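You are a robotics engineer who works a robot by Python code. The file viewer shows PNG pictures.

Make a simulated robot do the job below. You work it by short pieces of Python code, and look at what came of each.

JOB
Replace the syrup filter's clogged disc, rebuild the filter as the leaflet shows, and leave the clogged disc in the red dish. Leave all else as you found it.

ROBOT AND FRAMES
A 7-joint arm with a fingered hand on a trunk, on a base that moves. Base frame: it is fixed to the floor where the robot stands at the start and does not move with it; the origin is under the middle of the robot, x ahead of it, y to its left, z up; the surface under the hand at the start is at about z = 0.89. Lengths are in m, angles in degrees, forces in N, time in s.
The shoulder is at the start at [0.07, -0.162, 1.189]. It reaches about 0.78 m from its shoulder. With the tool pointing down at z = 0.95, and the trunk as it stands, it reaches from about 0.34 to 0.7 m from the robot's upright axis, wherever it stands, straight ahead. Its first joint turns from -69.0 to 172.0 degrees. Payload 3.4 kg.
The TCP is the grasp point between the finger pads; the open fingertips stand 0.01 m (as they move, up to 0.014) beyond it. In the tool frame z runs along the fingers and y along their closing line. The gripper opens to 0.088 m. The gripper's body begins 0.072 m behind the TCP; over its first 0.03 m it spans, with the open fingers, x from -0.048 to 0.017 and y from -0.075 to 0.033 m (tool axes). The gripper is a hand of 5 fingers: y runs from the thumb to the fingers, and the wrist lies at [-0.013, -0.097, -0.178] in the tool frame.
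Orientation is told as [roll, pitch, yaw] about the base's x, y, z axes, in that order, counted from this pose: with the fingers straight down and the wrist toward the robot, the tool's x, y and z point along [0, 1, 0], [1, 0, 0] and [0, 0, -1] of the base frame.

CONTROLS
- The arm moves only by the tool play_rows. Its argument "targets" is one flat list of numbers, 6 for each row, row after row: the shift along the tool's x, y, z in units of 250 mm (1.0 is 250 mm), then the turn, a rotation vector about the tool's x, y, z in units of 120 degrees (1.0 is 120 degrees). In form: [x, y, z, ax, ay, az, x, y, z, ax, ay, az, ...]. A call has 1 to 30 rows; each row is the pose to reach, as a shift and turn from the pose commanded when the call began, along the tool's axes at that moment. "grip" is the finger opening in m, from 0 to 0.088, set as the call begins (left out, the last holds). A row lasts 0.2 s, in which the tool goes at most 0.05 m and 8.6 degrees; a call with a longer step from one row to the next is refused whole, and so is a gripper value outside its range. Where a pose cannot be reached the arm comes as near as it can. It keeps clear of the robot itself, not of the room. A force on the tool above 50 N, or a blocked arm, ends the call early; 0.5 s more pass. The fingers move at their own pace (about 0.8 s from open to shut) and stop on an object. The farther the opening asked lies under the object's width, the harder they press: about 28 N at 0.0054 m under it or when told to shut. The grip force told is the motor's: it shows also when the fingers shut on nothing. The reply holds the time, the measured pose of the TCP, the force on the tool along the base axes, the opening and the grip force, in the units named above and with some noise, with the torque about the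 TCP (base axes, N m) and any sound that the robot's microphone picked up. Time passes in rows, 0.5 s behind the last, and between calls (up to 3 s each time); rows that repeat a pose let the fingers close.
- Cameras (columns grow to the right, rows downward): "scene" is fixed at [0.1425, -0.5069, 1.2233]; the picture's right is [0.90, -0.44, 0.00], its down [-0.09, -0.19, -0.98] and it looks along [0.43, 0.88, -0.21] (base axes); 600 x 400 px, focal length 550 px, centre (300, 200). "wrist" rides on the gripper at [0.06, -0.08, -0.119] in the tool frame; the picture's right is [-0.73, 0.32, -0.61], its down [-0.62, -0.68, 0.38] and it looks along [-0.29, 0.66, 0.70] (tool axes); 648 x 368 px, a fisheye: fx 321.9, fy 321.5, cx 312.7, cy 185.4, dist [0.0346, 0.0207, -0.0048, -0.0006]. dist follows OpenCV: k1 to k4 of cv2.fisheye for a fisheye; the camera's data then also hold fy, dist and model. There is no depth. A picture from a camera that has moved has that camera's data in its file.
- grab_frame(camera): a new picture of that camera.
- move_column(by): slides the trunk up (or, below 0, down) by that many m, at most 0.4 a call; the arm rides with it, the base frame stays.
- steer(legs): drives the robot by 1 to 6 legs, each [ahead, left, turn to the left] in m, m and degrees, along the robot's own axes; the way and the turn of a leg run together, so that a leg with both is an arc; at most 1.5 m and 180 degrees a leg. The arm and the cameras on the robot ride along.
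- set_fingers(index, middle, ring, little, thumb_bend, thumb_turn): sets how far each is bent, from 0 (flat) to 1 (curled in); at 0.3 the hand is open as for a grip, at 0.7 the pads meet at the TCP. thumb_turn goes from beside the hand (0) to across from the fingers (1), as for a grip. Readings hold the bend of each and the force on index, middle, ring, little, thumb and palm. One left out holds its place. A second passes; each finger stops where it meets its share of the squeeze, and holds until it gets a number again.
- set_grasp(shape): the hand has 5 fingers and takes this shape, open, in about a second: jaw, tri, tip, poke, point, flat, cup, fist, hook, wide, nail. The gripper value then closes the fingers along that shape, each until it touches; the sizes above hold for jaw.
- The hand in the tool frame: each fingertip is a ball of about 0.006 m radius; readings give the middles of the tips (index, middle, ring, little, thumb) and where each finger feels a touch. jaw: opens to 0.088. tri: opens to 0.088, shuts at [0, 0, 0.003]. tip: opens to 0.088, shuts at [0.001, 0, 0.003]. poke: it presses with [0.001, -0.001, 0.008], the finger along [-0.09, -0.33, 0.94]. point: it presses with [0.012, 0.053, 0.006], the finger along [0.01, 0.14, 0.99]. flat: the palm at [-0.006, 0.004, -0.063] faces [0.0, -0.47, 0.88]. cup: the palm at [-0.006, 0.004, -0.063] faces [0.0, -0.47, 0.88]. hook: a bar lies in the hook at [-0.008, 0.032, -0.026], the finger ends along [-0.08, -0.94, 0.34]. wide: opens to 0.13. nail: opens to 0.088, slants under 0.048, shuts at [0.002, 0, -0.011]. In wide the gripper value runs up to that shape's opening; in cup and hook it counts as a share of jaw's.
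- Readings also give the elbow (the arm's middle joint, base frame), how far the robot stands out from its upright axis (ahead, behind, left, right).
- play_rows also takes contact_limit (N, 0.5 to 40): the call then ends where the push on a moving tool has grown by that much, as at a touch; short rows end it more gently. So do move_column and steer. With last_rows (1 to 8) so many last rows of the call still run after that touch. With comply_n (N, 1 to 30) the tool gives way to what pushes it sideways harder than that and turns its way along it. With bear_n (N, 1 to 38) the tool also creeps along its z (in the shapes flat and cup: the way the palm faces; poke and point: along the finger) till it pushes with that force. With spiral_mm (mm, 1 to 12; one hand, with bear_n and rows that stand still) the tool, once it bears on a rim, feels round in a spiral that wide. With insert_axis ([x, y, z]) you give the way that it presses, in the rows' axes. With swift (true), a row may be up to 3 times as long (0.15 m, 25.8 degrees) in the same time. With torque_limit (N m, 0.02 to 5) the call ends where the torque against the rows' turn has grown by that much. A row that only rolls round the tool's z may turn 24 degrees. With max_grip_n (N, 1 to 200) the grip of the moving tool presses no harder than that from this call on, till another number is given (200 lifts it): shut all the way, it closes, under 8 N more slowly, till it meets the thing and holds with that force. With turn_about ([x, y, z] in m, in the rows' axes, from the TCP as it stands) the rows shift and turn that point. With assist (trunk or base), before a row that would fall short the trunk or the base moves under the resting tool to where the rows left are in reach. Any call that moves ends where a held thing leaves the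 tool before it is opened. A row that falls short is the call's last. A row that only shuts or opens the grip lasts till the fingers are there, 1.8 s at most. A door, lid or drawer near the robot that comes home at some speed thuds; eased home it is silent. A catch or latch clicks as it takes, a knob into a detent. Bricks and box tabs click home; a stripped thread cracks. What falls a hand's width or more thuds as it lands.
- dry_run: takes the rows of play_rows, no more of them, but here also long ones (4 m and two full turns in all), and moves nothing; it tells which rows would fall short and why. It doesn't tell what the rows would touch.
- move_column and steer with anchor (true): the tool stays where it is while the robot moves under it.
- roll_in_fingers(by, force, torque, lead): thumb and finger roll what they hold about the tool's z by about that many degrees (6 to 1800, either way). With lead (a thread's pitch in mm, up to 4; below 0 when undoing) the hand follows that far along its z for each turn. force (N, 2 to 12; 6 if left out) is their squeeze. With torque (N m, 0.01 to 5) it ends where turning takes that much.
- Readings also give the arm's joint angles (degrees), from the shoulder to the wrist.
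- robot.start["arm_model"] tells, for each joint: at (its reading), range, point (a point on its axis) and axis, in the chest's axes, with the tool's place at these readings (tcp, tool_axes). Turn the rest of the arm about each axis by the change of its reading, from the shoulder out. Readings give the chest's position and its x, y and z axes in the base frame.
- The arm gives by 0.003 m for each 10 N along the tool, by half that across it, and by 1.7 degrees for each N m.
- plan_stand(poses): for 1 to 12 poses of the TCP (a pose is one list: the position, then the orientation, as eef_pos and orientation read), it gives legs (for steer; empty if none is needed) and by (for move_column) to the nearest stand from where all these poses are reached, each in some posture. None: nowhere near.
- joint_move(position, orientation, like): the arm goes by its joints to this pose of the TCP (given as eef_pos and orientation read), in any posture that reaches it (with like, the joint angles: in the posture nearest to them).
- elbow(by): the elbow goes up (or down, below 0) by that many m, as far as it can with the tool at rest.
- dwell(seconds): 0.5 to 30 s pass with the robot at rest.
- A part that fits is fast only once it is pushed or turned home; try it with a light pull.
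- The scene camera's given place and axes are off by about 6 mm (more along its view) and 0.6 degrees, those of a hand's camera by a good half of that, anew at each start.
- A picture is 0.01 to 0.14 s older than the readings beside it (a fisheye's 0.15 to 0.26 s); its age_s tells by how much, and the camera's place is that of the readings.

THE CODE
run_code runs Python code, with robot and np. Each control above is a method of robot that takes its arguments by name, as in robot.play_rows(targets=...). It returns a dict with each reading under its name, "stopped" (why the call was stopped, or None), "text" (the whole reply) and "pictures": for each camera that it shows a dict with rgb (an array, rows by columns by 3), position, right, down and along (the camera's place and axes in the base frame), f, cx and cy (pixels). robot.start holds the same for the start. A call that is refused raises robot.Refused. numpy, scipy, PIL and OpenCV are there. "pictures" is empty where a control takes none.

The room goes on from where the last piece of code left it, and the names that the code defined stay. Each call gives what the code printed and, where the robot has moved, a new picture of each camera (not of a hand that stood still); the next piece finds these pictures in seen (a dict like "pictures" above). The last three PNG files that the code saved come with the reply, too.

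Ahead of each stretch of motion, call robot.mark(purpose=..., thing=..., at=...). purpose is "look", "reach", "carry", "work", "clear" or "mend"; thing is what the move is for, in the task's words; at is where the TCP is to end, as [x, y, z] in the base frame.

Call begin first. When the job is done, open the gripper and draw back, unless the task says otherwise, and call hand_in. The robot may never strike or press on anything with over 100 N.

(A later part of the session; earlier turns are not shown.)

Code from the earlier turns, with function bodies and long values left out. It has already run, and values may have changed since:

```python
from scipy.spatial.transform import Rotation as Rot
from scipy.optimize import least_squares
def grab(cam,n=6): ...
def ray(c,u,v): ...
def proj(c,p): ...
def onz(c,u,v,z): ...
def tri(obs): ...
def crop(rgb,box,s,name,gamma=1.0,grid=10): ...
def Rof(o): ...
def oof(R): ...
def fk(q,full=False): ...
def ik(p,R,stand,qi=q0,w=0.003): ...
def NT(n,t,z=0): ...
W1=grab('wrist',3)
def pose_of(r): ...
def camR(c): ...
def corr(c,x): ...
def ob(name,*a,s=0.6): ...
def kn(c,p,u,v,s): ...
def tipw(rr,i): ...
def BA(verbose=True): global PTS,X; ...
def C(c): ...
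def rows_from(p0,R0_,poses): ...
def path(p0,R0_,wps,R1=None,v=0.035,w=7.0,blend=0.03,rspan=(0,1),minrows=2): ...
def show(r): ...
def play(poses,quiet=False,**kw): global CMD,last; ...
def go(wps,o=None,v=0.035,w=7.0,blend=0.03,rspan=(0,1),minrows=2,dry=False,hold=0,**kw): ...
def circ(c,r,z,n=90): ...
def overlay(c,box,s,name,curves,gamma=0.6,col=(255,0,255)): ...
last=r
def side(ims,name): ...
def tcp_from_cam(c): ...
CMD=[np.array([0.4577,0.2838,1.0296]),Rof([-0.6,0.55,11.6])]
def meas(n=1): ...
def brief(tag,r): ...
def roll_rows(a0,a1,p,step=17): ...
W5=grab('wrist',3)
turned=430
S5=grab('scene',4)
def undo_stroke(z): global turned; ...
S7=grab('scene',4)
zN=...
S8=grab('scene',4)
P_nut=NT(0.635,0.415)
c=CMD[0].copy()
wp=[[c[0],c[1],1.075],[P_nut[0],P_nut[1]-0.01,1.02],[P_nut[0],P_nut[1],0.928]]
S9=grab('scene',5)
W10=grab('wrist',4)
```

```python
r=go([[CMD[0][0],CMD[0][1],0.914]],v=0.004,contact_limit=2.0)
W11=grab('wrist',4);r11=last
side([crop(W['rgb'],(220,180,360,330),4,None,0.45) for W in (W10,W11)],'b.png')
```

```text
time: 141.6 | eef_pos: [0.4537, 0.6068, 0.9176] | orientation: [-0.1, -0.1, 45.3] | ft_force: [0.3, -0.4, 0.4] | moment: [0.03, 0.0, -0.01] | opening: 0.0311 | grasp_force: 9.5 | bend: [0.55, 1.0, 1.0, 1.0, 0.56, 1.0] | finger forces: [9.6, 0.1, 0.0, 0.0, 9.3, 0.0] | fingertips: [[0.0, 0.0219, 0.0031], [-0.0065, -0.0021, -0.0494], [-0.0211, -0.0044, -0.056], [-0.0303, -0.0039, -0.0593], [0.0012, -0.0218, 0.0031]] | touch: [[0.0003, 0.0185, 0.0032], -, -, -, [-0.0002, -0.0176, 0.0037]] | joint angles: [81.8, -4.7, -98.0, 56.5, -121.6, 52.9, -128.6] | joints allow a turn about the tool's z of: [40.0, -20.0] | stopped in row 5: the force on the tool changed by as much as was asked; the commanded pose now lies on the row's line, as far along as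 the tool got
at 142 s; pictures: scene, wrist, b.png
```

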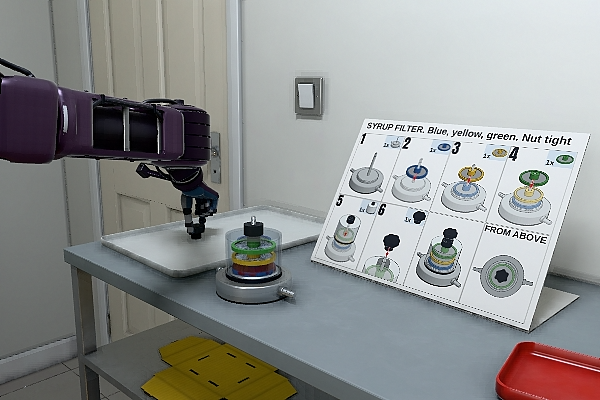

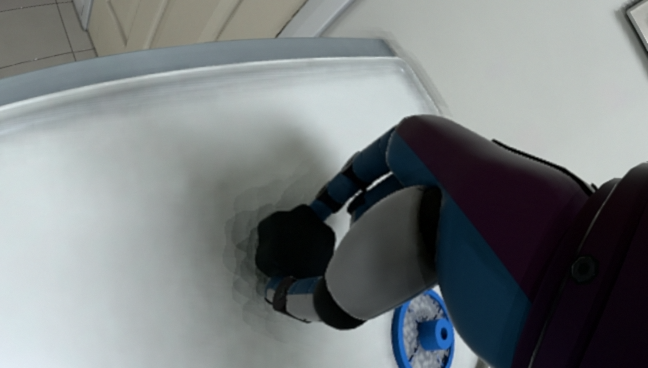

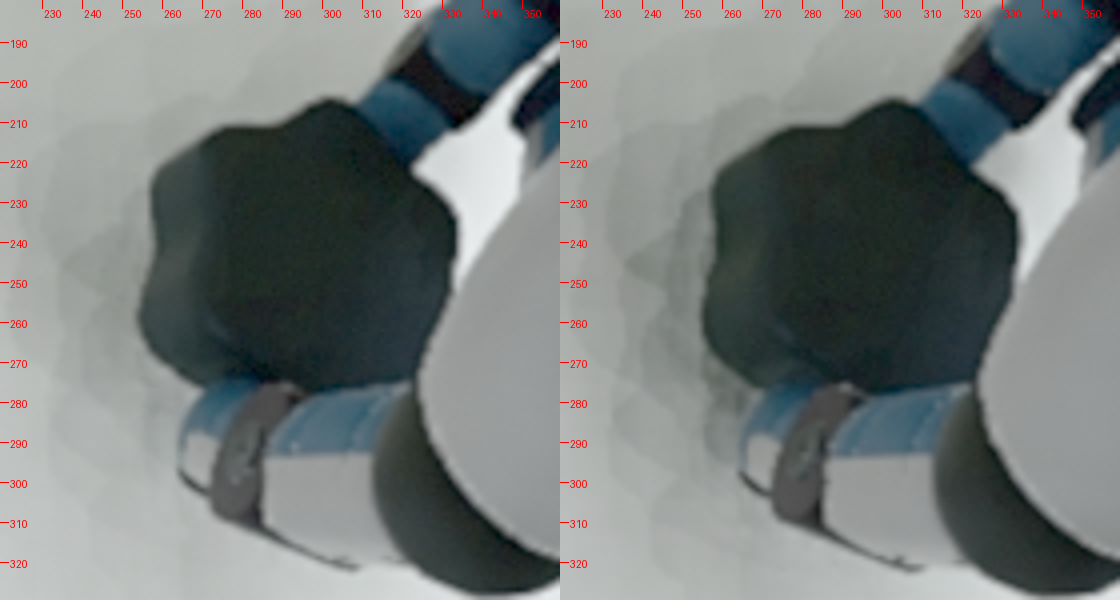

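```python
CMD=[np.array([P_nut[0],P_nut[1],0.9180]),Rof([0,0,45])]
def play(poses,quiet=False,**kw):
    global CMD,last
    assert len(poses)<=30,len(poses)
    c0=CMD
    r=robot.play_rows(targets=rows_from(CMD[0],CMD[1],poses),**kw);last=r
    if r['stopped'] and 'lies on the row' in r['text']:
        pm=(np.array(r['eef_pos'])+meas()[0])/2
        al=[tuple(c0)]+list(poses);best=None
        for (a,Ra),(b,Rb) in zip(al[:-1],al[1:]):
            d=np.array(b)-a;t=np.clip((pm-a)@d/max(d@d,1e-12),0,1);e=np.linalg.norm(a+t*d-pm)
            if best is None or e<best[0]: best=(e,a+t*d,Ra@Rot.from_rotvec(t*Rot.from_matrix(Ra.T@Rb).as_rotvec()).as_matrix())
        CMD=[best[1],best[2]]
    elif r['stopped'] or any(k in kw for k in('bear_n','comply_n')): CMD=[(np.array(r['eef_pos'])+meas()[0])/2,pose_of(r)[1]]
    else: CMD=[np.array(poses[-1][0]),poses[-1][1]]
    if not quiet: show(r)
    return r
F=np.array([0.4565,0.2836])
robot.mark(purpose="clear",thing="nut",at=[P_nut[0],P_nut[1],0.918])
r=play([tuple(CMD)],grip=0.048,quiet=True);brief('open',r)
W12=grab('wrist',4);r12=last;S12=grab('scene',4)
robot.mark(purpose="reach",thing="filter's bowl",at=[F[0],F[1],0.997])
r=go([[P_nut[0],P_nut[1],1.0],[F[0],F[1]+0.03,1.09],[F[0],F[1],1.035]],[0,0,20],blend=[0.05,0.04],rspan=(0.15,0.85),v=0.04)
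W13=grab('wrist',5);r13=last;S13=grab('scene',5)
crop(W13['rgb'],(190,180,350,340),6,'a.png',0.6)
side([crop(W['rgb'],(220,180,360,330),4,None,0.45) for W in (W11,W12)],'b.png')
crop(S13['rgb'],(170,170,300,260),7,'c.png',0.6)
```

```text
open None t 142.9 cmd [0.4539 0.6075 0.918 ] eef [0.4537, 0.6068, 0.9176] cam [0.4519 0.6082 0.9173] [-0.1 -0.2 45.2] F [0.15, 0.1, 0.15] M [-0.02, 0.01, 0.02] op 0.0485 0.0 tips [-0.0001, 0.0299, 0.0026] [-0.0005, -0.0306, 0.0028]
time: 146.3 | eef_pos: [0.4555, 0.2845, 1.0352] | orientation: [0.1, -0.3, 20.2] | ft_force: [-0.3, 0.0, 0.3] | moment: [0.02, -0.02, -0.02] | opening: 0.0485 | grasp_force: 0.2 | bend: [0.48, 0.93, 0.95, 0.96, 0.48, 1.0] | finger forces: [0.1, 0.0, 0.1, 0.0, 0.1, 0.1] | fingertips: [[-0.0001, 0.0299, 0.0026], [-0.0067, -0.0029, -0.0398], [-0.0212, -0.0059, -0.0471], [-0.0318, -0.0069, -0.0514], [-0.0005, -0.0306, 0.0028]] | joint angles: [115.6, 50.3, -117.2, 125.6, -119.2, 67.8, -94.8] | joints allow a turn about the tool's z of: [90.0, -50.0]
at 146 s; pictures: scene, wrist, a.png, b.png, c.png
```

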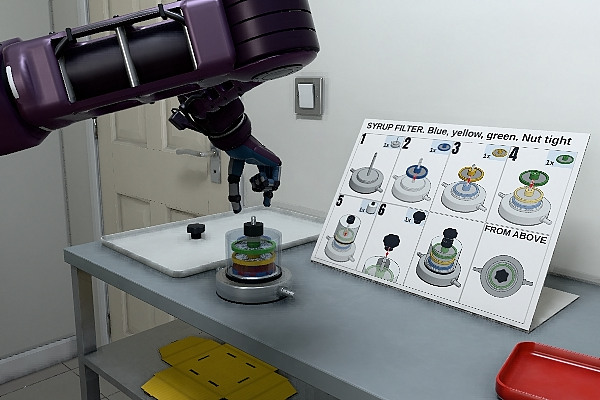

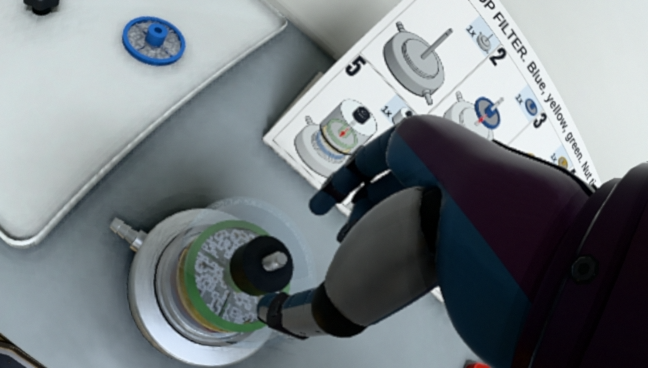

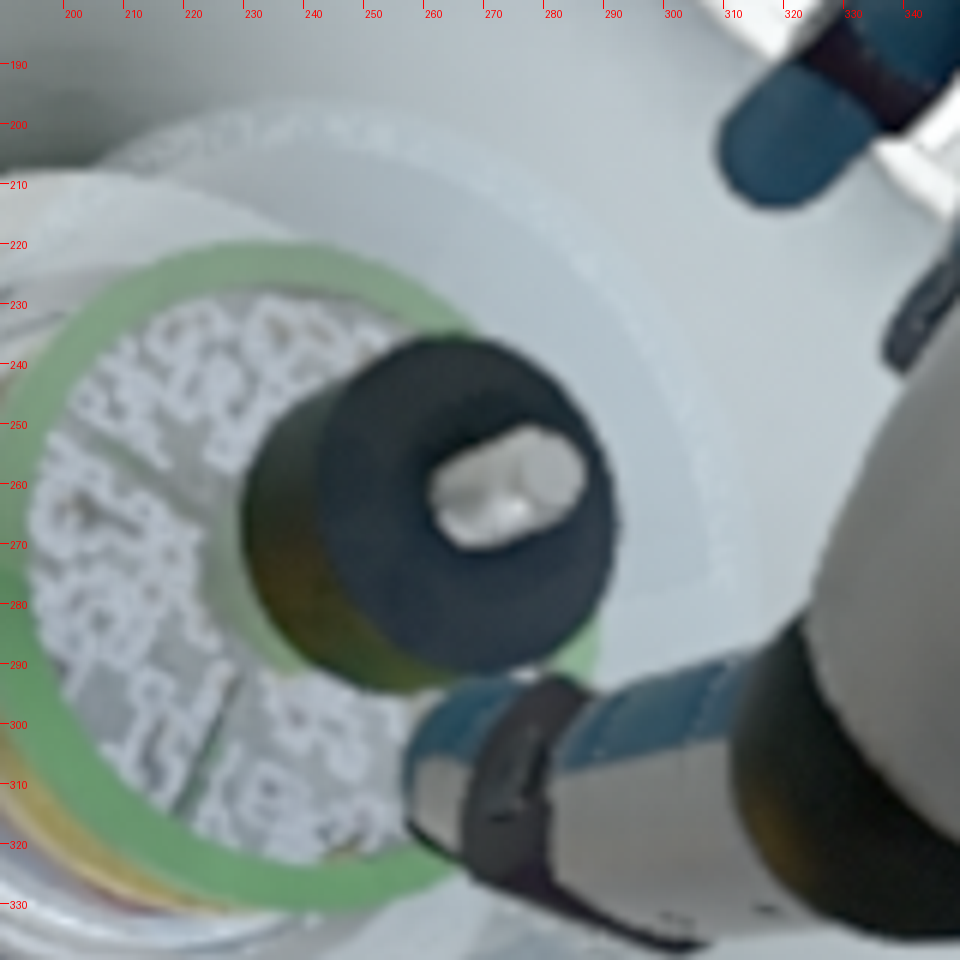

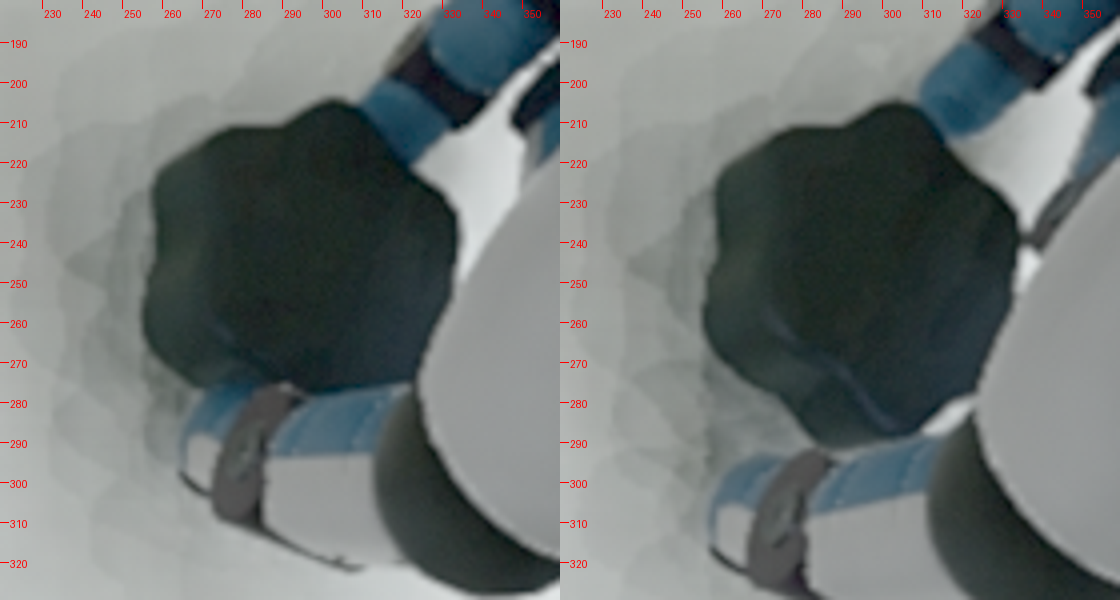

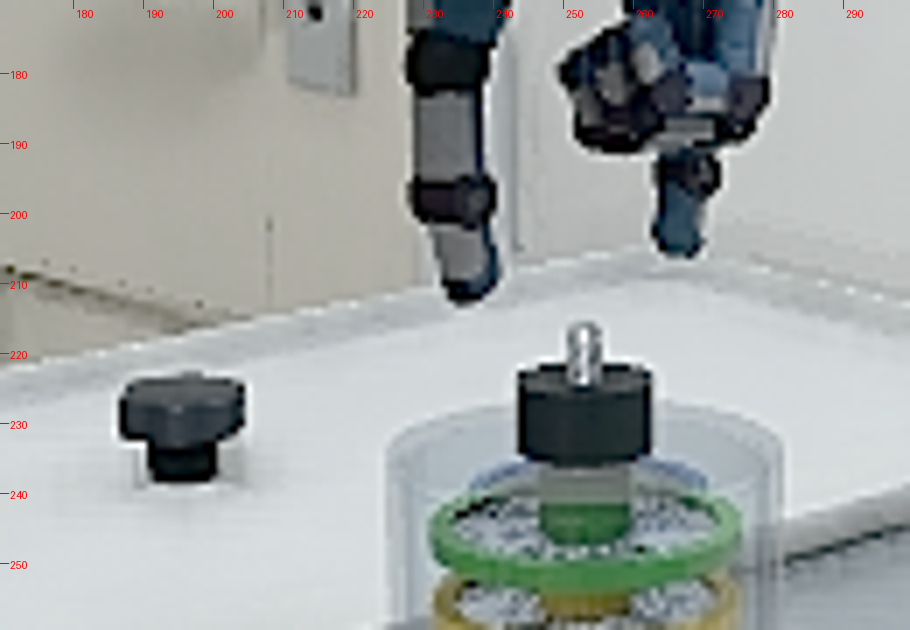

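```python
def fitcirc(c,pts,z):
    P=np.array([onz(c,u,v,z)[:2] for u,v in pts])
    s=least_squares(lambda a:np.linalg.norm(P-a[:2],axis=1)-a[2],np.r_[P.mean(0),0.01]);return s.x.round(4),np.abs(s.fun).max().round(4)
kp=[(265,234.5),(280,240),(289,251),(292.7,267),(289.5,281),(281,289),(268,291.5),(254,286),(245,274),(242.5,260),(246,247),(254,238)]
for z in (1.000,1.002,1.004): print(z,fitcirc(C(W13),kp,z),onz(C(W13),281.3,257.3,z+0.012).round(4))
print(tri([(C(S13),252.9,215.8),(C(W13),281.3,257.3)]))
print(tri([(C(S13),253,223),(C(W13),267.6,263)]))
print(proj(C(S13),[tipw(r13,0),tipw(r13,4)]),proj(C(W13),[tipw(r13,0)]),tcp_from_cam(W13)[0])
st=(-0.0449,0.2371,22.5,1.1897)
def Rtilt(yaw,t): return Rof([0,0,yaw])@Rot.from_euler('y',t,degrees=True).as_matrix()
print(Rtilt(0,25).round(2))
for nm,p,ys in (('filt',[.456,.284,.94],(0,20,40)),('filt hi',[.456,.284,1.06],(0,20,40)),('blue',[.552,.529,.91],(10,20,40)),('tr',NT(.515,.295,.91),(20,40)),('dish',[.63,-.13,.915],(-40,-20,0))):
    for y in ys:
        q,e,er=ik(p,Rtilt(y,25),st,np.array(last['joint angles']));print(nm,y,q.round(),round(e*1000,1))
```

```text
1.0 (array([0.4571, 0.2841, 0.0159]), np.float64(0.0003)) [0.4579 0.2842 1.012 ]
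1.002 (array([0.4559, 0.2845, 0.0157]), np.float64(0.0003)) [0.4566 0.2846 1.014 ]
1.004 (array([0.4547, 0.2849, 0.0155]), np.float64(0.0003)) [0.4553 0.285  1.016 ]
(array([0.45567363, 0.28482603, 1.01442926]), [array([ 0.3, -0.3]), array([-1. ,  0.5])])
(array([0.45515424, 0.28490708, 1.00225741]), [array([-0., -0.]), array([ 0.1, -0. ])])
[[266.75945969 201.47473752]
 [238.36701155 207.85912494]] [[321.54972002 203.89203074]] [0.45630937 0.28545322 1.03353682]
[[ 0.    1.    0.  ]
 [ 0.91  0.    0.42]
 [ 0.42  0.   -0.91]]
filt 0 [  76.   61.  -95.  128. -148.   64.  -67.] 0.0
filt 20 [  63.   65.  -78.  121. -132.   49. -102.] 0.0
filt 40 [  71.   65.  -86.  111. -102.   38. -142.] 0.0
filt hi 0 [ 111.   62. -108.  131. -124.   65.  -70.] 0.0
filt hi 20 [  97.   67.  -93.  124. -111.   55. -104.] 0.0
filt hi 40 [  91.   67.  -85.  114.  -88.   51. -141.] 0.0
blue 10 [  81.   13. -101.   63. -128.   42.  -87.] 0.0
blue 20 [  80.   14.  -98.   60. -118.   37. -108.] 0.0
blue 40 [  74.   11.  -84.   45.  -89.   40. -162.] 0.0
tr 20 [  80.   31. -104.  116. -151.   61.  -64.] 0.0
tr 40 [  70.   36.  -90.  111. -136.   48. -102.] 0.0
dish -40 [  51.   82.  -69.   69. -114.   32. -106.] 0.0
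dish -20 [  29.   75.  -33.   55.  -84.   39. -164.] 0.0
dish 0 [  22.   73.  -19.   59.  -90.   46. -172.] 22.0
at 146 s; pictures: none, as the robot has not moved
```

```python
F=np.array([0.4564,0.2839])
r=go([[F[0],F[1],0.9985]],v=0.014,quiet=True);brief('down',r)
Wb0=grab('wrist',5);Cb0=[CMD[0].copy(),CMD[1].copy()]
r=play([tuple(CMD)],grip=0,max_grip_n=12)
Wb1=grab('wrist',5);Sb1=grab('scene',4)
side([crop(W['rgb'],(220,180,360,330),5,None,0.45) for W in (Wb0,Wb1)],'b.png')
crop(Sb1['rgb'],(210,180,300,260),8,'c.png',0.6)
```

```text
down None t 147.5 cmd [0.4564 0.2839 0.9985] eef [0.4552, 0.285, 0.9991] cam [0.4563 0.2854 0.9984] [-0.  -0.1 20.2] F [0.9, -0.9, -0.2] M [0.02, 0.01, -0.01] op 0.0485 0.1 tips [-0.0001, 0.0299, 0.0026] [-0.0005, -0.0306, 0.0028]
time: 149.3 | eef_pos: [0.4555, 0.2855, 0.9992] | orientation: [0.0, -0.2, 20.2] | ft_force: [1.7, 2.3, 0.6] | mean force: [0.23, 0.44, -0.03] | moment: [-0.01, -0.01, 0.04] | opening: 0.0257 | grasp_force: 5.7 | bend: [0.58, 0.97, 0.98, 0.99, 0.58, 1.0] | finger forces: [9.1, 0.1, 0.0, 0.1, 8.2, 0.0] | fingertips: [[0.0004, 0.019, 0.0029], [-0.0073, -0.0032, -0.0429], [-0.0211, -0.0056, -0.0497], [-0.0303, -0.0065, -0.055], [0.0007, -0.0202, 0.0019]] | touch: [[-0.001, 0.0161, 0.0029], -, -, -, [-0.0015, -0.016, 0.0019]] | joint angles: [110.6, 49.5, -119.8, 125.5, -126.6, 65.7, -90.6] | joints allow a turn about the tool's z of: [100.0, -50.0]
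at 149 s; pictures: scene, wrist, b.png, c.png
```

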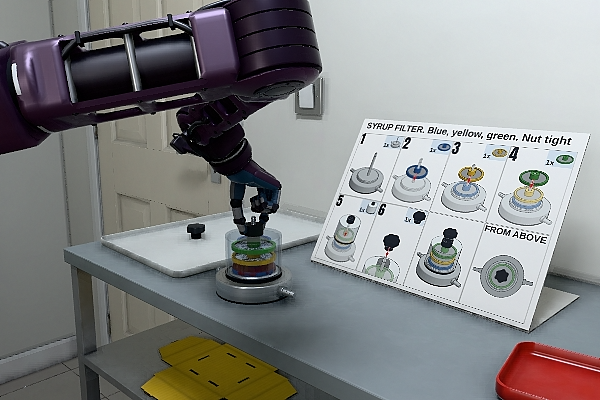

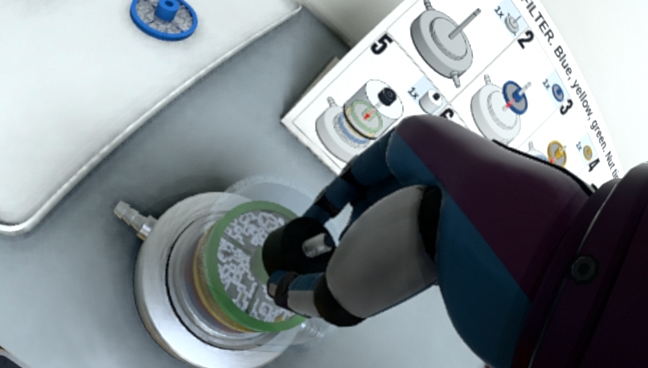

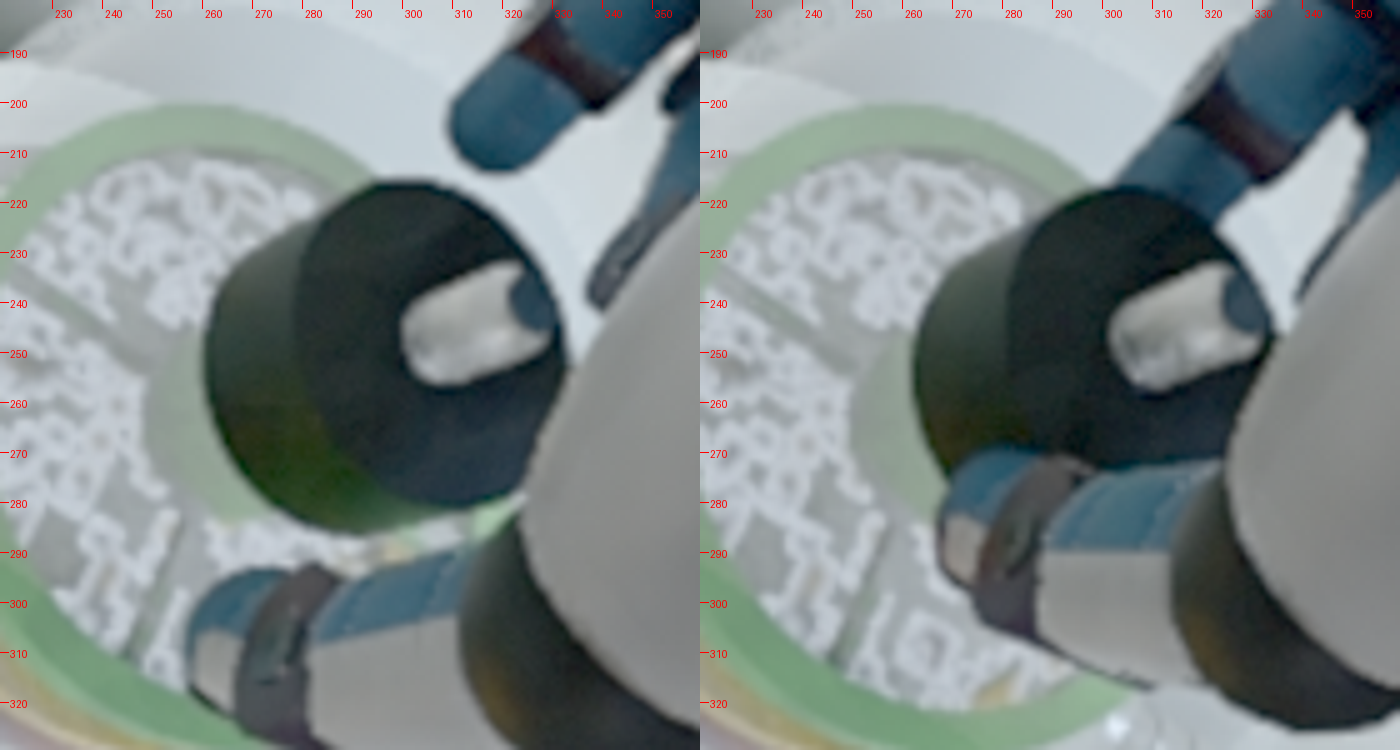

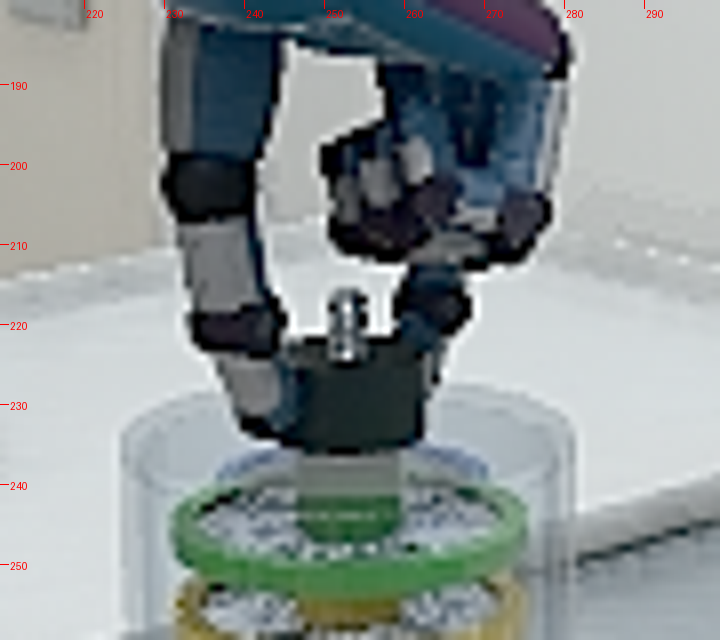

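```python
P_bowl=NT(0.535,0.445)
robot.mark(purpose="carry",thing="filter's bowl, to the tray",at=[P_bowl[0],P_bowl[1],0.977])
r=go([[F[0],F[1],1.02]],v=0.007,hold=2)
Wb2=grab('wrist',5);Sb2=grab('scene',4)
side([crop(W['rgb'],(220,180,360,330),5,None,0.45) for W in (Wb1,Wb2)],'b.png')
crop(Sb2['rgb'],(200,180,310,310),7,'c.png',0.6)
```

```text
time: 150.7 | eef_pos: [0.4566, 0.2851, 1.0191] | orientation: [0.0, -0.2, 20.2] | ft_force: [0.1, 1.1, -1.5] | mean force: [-0.15, 0.8, -1.36] | moment: [0.04, -0.01, -0.04] | opening: 0.0252 | grasp_force: 5.5 | bend: [0.58, 1.0, 1.0, 1.0, 0.58, 1.0] | finger forces: [5.0, 0.1, 0.0, 0.0, 4.8, 0.0] | fingertips: [[0.0008, 0.0185, 0.0041], [-0.0065, -0.0016, -0.0486], [-0.0212, -0.0043, -0.0535], [-0.0304, -0.0048, -0.059], [0.0002, -0.0208, 0.0012]] | touch: [[-0.0005, 0.0146, 0.0042], -, -, -, [-0.0007, -0.016, 0.0034]] | joint angles: [113.3, 50.0, -118.4, 125.5, -122.6, 66.7, -93.1] | joints allow a turn about the tool's z of: [90.0, -50.0]
at 151 s; pictures: scene, wrist, b.png, c.png
```

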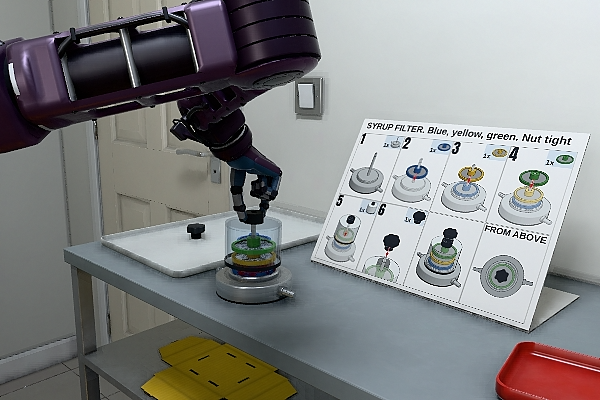

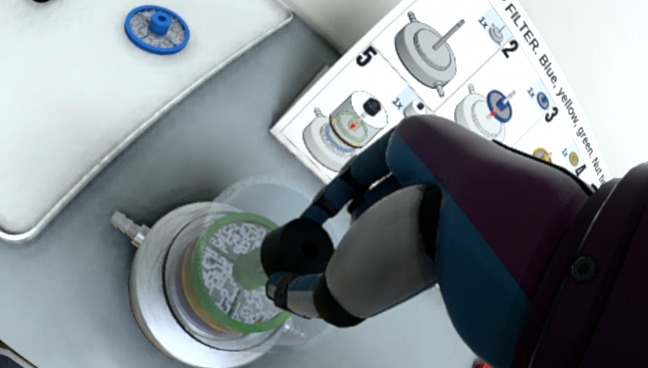

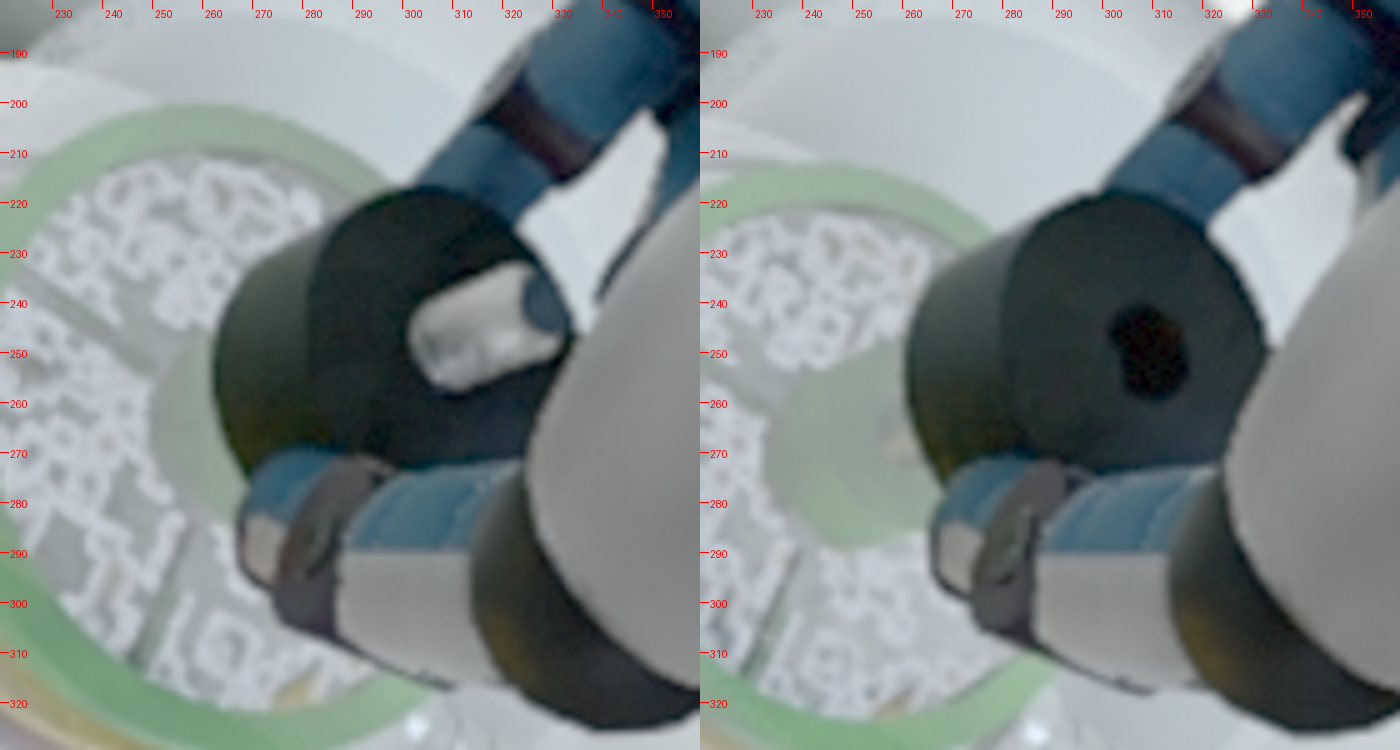

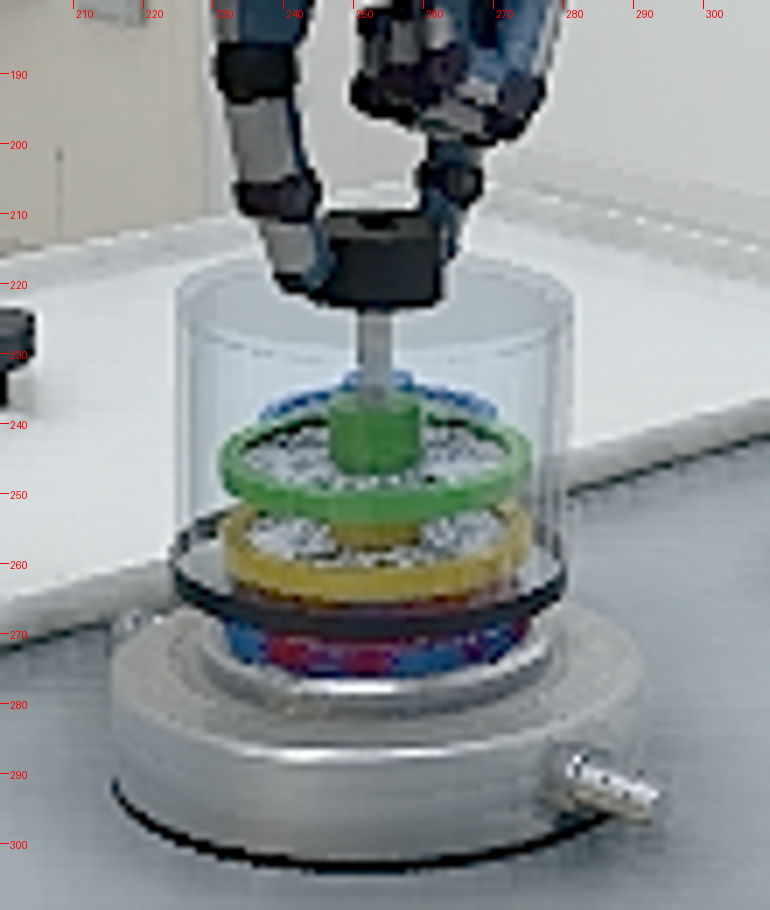

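```python
P_bowl=NT(0.545,0.44);P_green=NT(0.608,0.305);P_yel=NT(0.522,0.305)
cv=[circ(P_bowl,.047,.894),circ(P_green,.036,.894),circ(P_yel,.036,.894),circ(P_nut,.02,.894),circ(PTS['blue0'],.036,.898)]
overlay(W5,(80,0,420,200),3,'a.png',cv,gamma=1.3)
overlay(W1,(80,20,400,368),3,'b.png',cv,gamma=1.3)
```

```text
at 151 s; pictures: a.png, b.png
```

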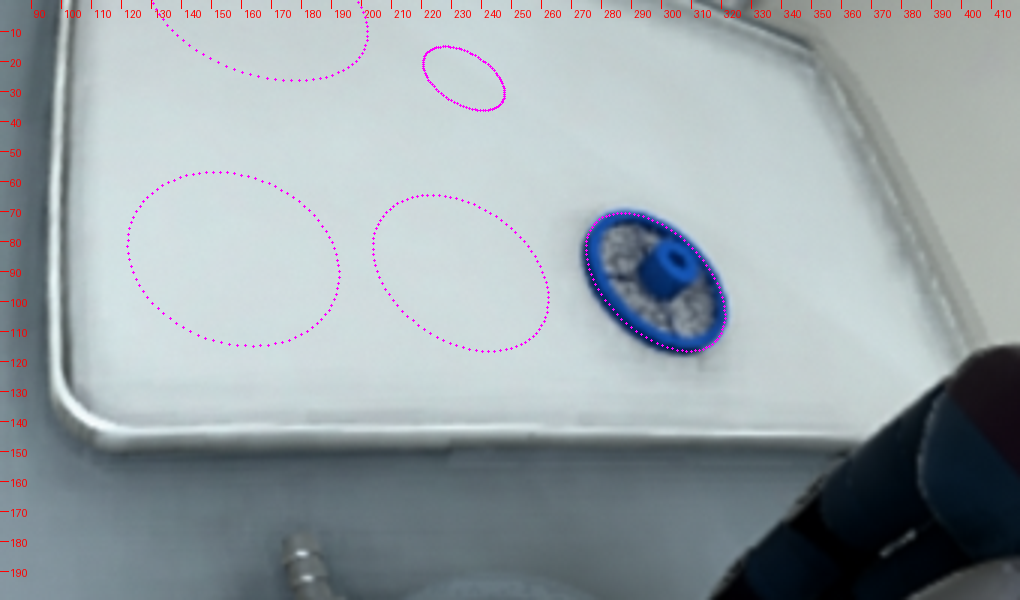

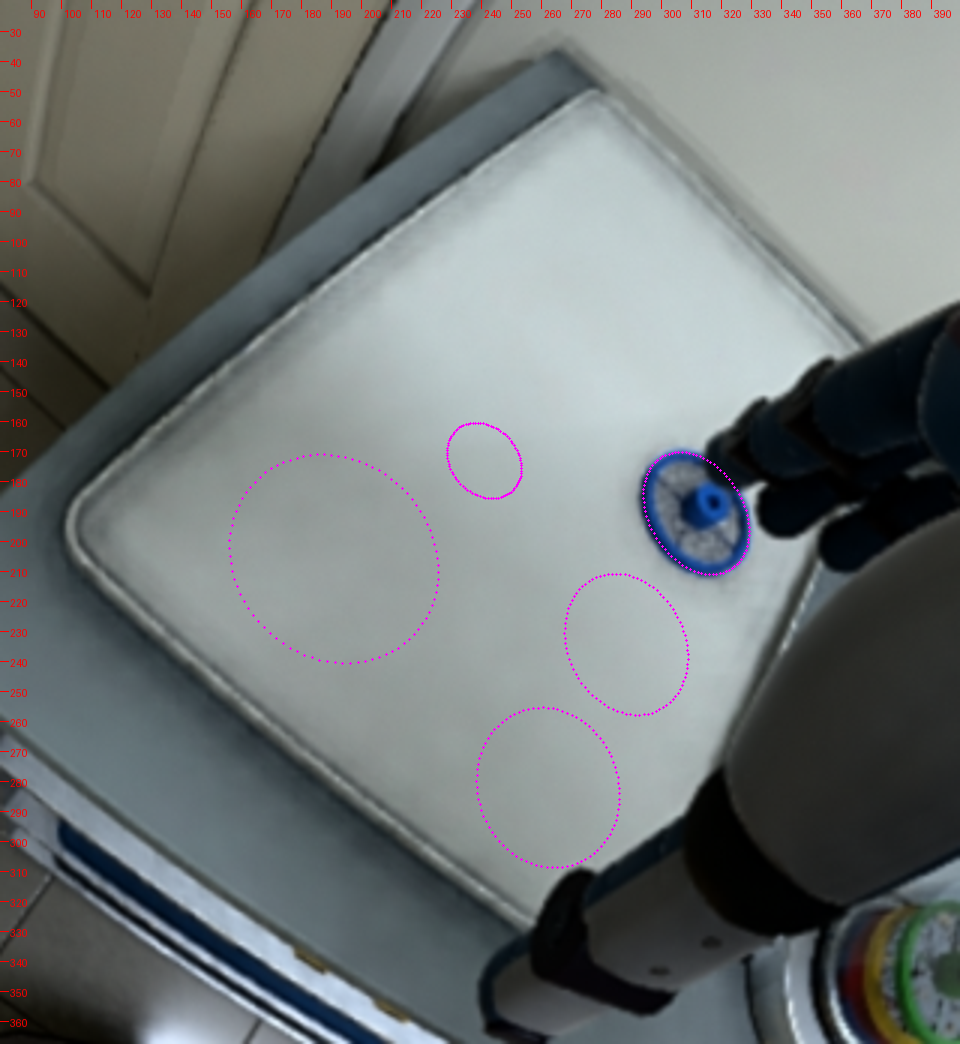

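```python
robot.mark(purpose="carry",thing="filter's bowl, to the tray",at=[P_bowl[0],P_bowl[1],0.978])
d=(P_bowl[:2]-F);d/=np.linalg.norm(d)
wp=[[F[0],F[1],1.135],[*(F+d*0.12),1.125],[P_bowl[0],P_bowl[1],1.04],[P_bowl[0],P_bowl[1],0.986]]
go(wp,[0,0,40],dry=True,blend=[0.025,0.06,0.04],rspan=(0.3,0.85),v=0.03)
r=go(wp,[0,0,40],blend=[0.025,0.06,0.04],rspan=(0.3,0.85),v=0.03)
Wb3=grab('wrist',4);Sb3=grab('scene',4)
side([crop(W['rgb'],(220,180,360,330),5,None,0.45) for W in (Wb2,Wb3)],'b.png')
crop(Sb3['rgb'],(110,170,310,310),5,'c.png',0.6)
```

```text
22 every row is in reach
fingertips at the last pose, as now bent (base frame): [[0.373, 0.613, 0.981], [0.362, 0.594, 1.034], [0.37, 0.582, 1.039], [0.375, 0.574, 1.044], [0.343, 0.588, 0.983]]
time: 155.6 | eef_pos: [0.3586, 0.6018, 0.9845] | orientation: [0.0, -0.1, 40.2] | ft_force: [0.3, -1.3, -0.8] | moment: [-0.01, -0.02, -0.05] | opening: 0.0237 | grasp_force: 11.7 | bend: [0.59, 1.0, 1.0, 1.0, 0.58, 1.0] | finger forces: [9.3, 0.0, 0.1, 0.1, 9.4, 0.1] | fingertips: [[0.0007, 0.0171, 0.0043], [-0.0065, -0.0016, -0.0486], [-0.0211, -0.0026, -0.0548], [-0.0316, -0.004, -0.0596], [0.0013, -0.0189, 0.0015]] | touch: [[-0.0002, 0.0141, 0.0038], -, -, -, [-0.0015, -0.0154, 0.0028]] | joint angles: [94.8, -3.8, -101.1, 82.6, -120.7, 68.0, -101.7] | joints allow a turn about the tool's z of: [40.0, -40.0]
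at 156 s; pictures: scene, wrist, b.png, c.png
```

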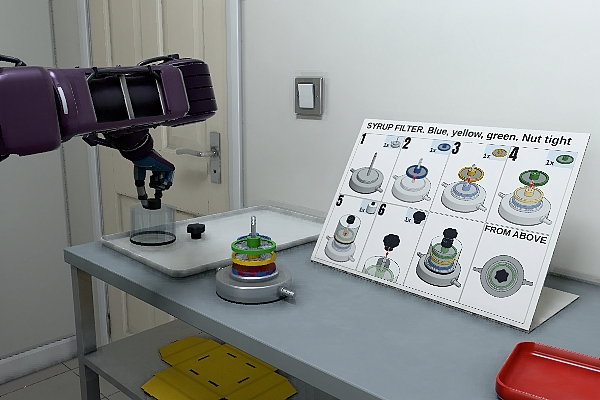

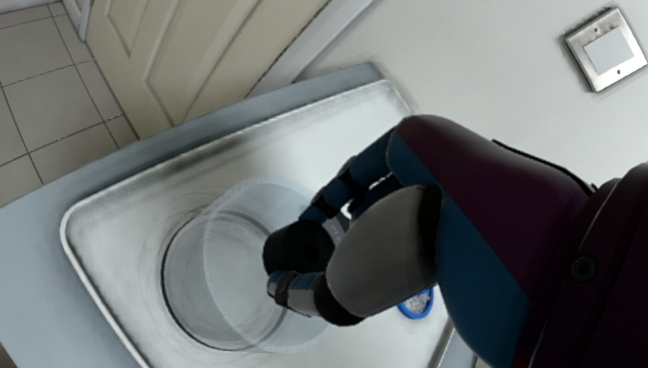

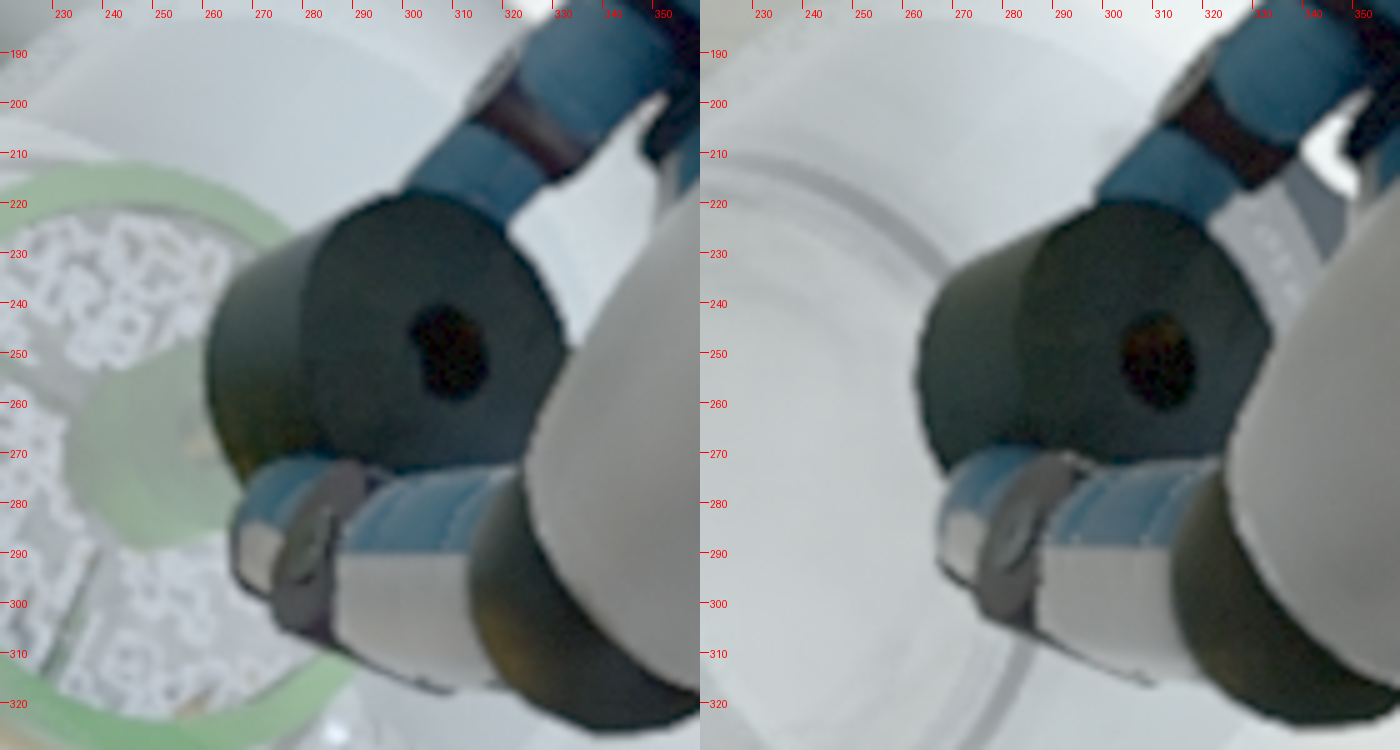

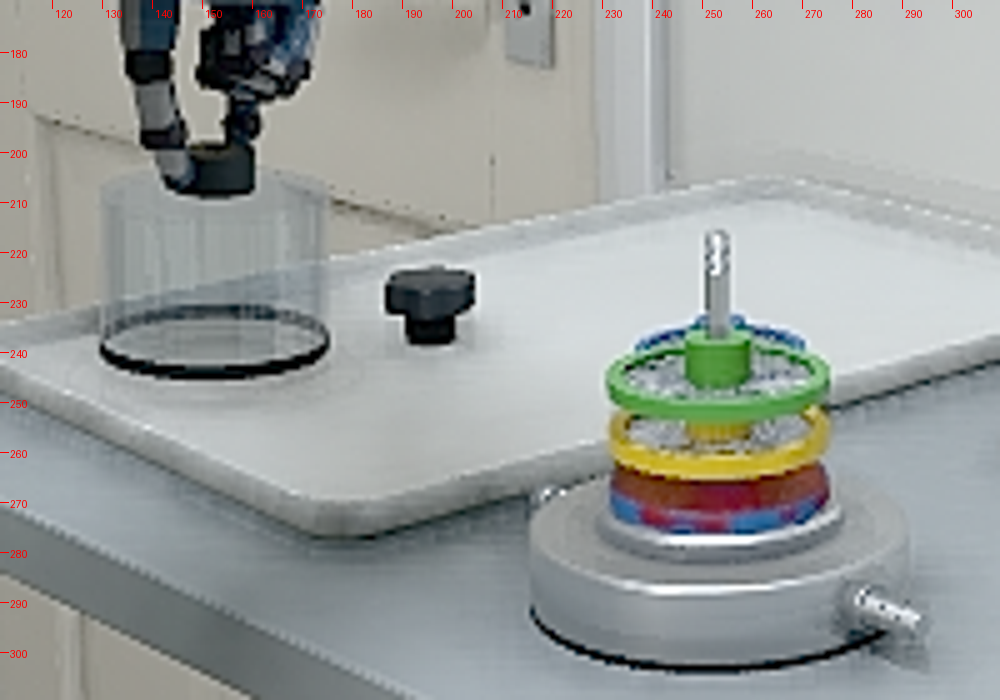

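```python
r=go([[P_bowl[0],P_bowl[1],0.972]],v=0.004,contact_limit=2.5,quiet=True);brief('touch',r)
if r['stopped']:
    Zb=CMD[0][2]
    robot.mark(purpose="clear",thing="filter's bowl",at=[P_bowl[0],P_bowl[1],float(Zb)])
    r=play([tuple(CMD)],grip=0.042,quiet=True);brief('open',r)
    Wb4=grab('wrist',4);Cb4=[CMD[0].copy(),CMD[1].copy()]
    G=np.array([0,-0.0003,0.003])
    RD=Rtilt(20,25)
    def tcp(p,R): return np.array(p,float)-R@G
    robot.mark(purpose="reach",thing="green disc",at=[float(a) for a in tcp([F[0],F[1],0.9745],RD)])
    wp=[[P_bowl[0],P_bowl[1],1.05],tcp([F[0]-0.008,F[1]+0.03,1.085],RD),tcp([F[0],F[1],1.03],RD)]
    r=go(wp,RD,blend=[0.045,0.04],rspan=(0.15,0.85),v=0.04)
    Wg0=grab('wrist',5);Sg0=grab('scene',5);Cg0=[CMD[0].copy(),CMD[1].copy()]
    crop(Wg0['rgb'],(170,130,370,330),5,'a.png',0.7)
    crop(Sg0['rgb'],(110,130,310,310),5,'c.png',0.6)
```

```text
touch stopped in row 5: the force on the tool changed by as much as was asked; the commanded pose now lies on the row's line, as far along as the tool got t 157.3 cmd [0.3608 0.6001 0.9738] eef [0.3594, 0.6018, 0.9738] cam [0.3589 0.6022 0.9737] [-0.  -0.2 40.3] F [-0.5, 0.1, 0.8] M [0.0, -0.07, 0.0] op 0.0237 11.7 tips [0.0007, 0.0171, 0.0043] [0.0024, -0.0189, 0.0019]
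open None t 158.9 cmd [0.3608 0.6001 0.9738] eef [0.3592, 0.6014, 0.9734] cam [0.3587 0.6018 0.9733] [ 0.  -0.1 40.3] F [-0.03, 0.29, -0.06] M [0.0, -0.01, 0.01] op 0.0422 0.1 tips [-0.0002, 0.0268, 0.0037] [0.0009, -0.028, 0.0035]
time: 162.2 | eef_pos: [0.4565, 0.2825, 1.0337] | orientation: [25.0, -0.2, 20.2] | ft_force: [-0.3, -0.4, -0.4] | moment: [0.02, 0.02, -0.03] | opening: 0.0424 | grasp_force: 0.1 | bend: [0.5, 0.93, 0.95, 0.96, 0.51, 1.0] | finger forces: [0.1, 0.0, 0.1, 0.0, 0.0, 0.1] | fingertips: [[-0.0002, 0.0268, 0.0037], [-0.0076, -0.0021, -0.0388], [-0.0207, -0.0055, -0.047], [-0.0303, -0.0072, -0.0521], [0.0009, -0.028, 0.0035]] | joint angles: [97.4, 66.8, -98.0, 124.6, -115.4, 51.2, -101.5] | joints allow a turn about the tool's z of: [120.0, -30.0]
at 162 s; pictures: scene, wrist, a.png, c.png
```

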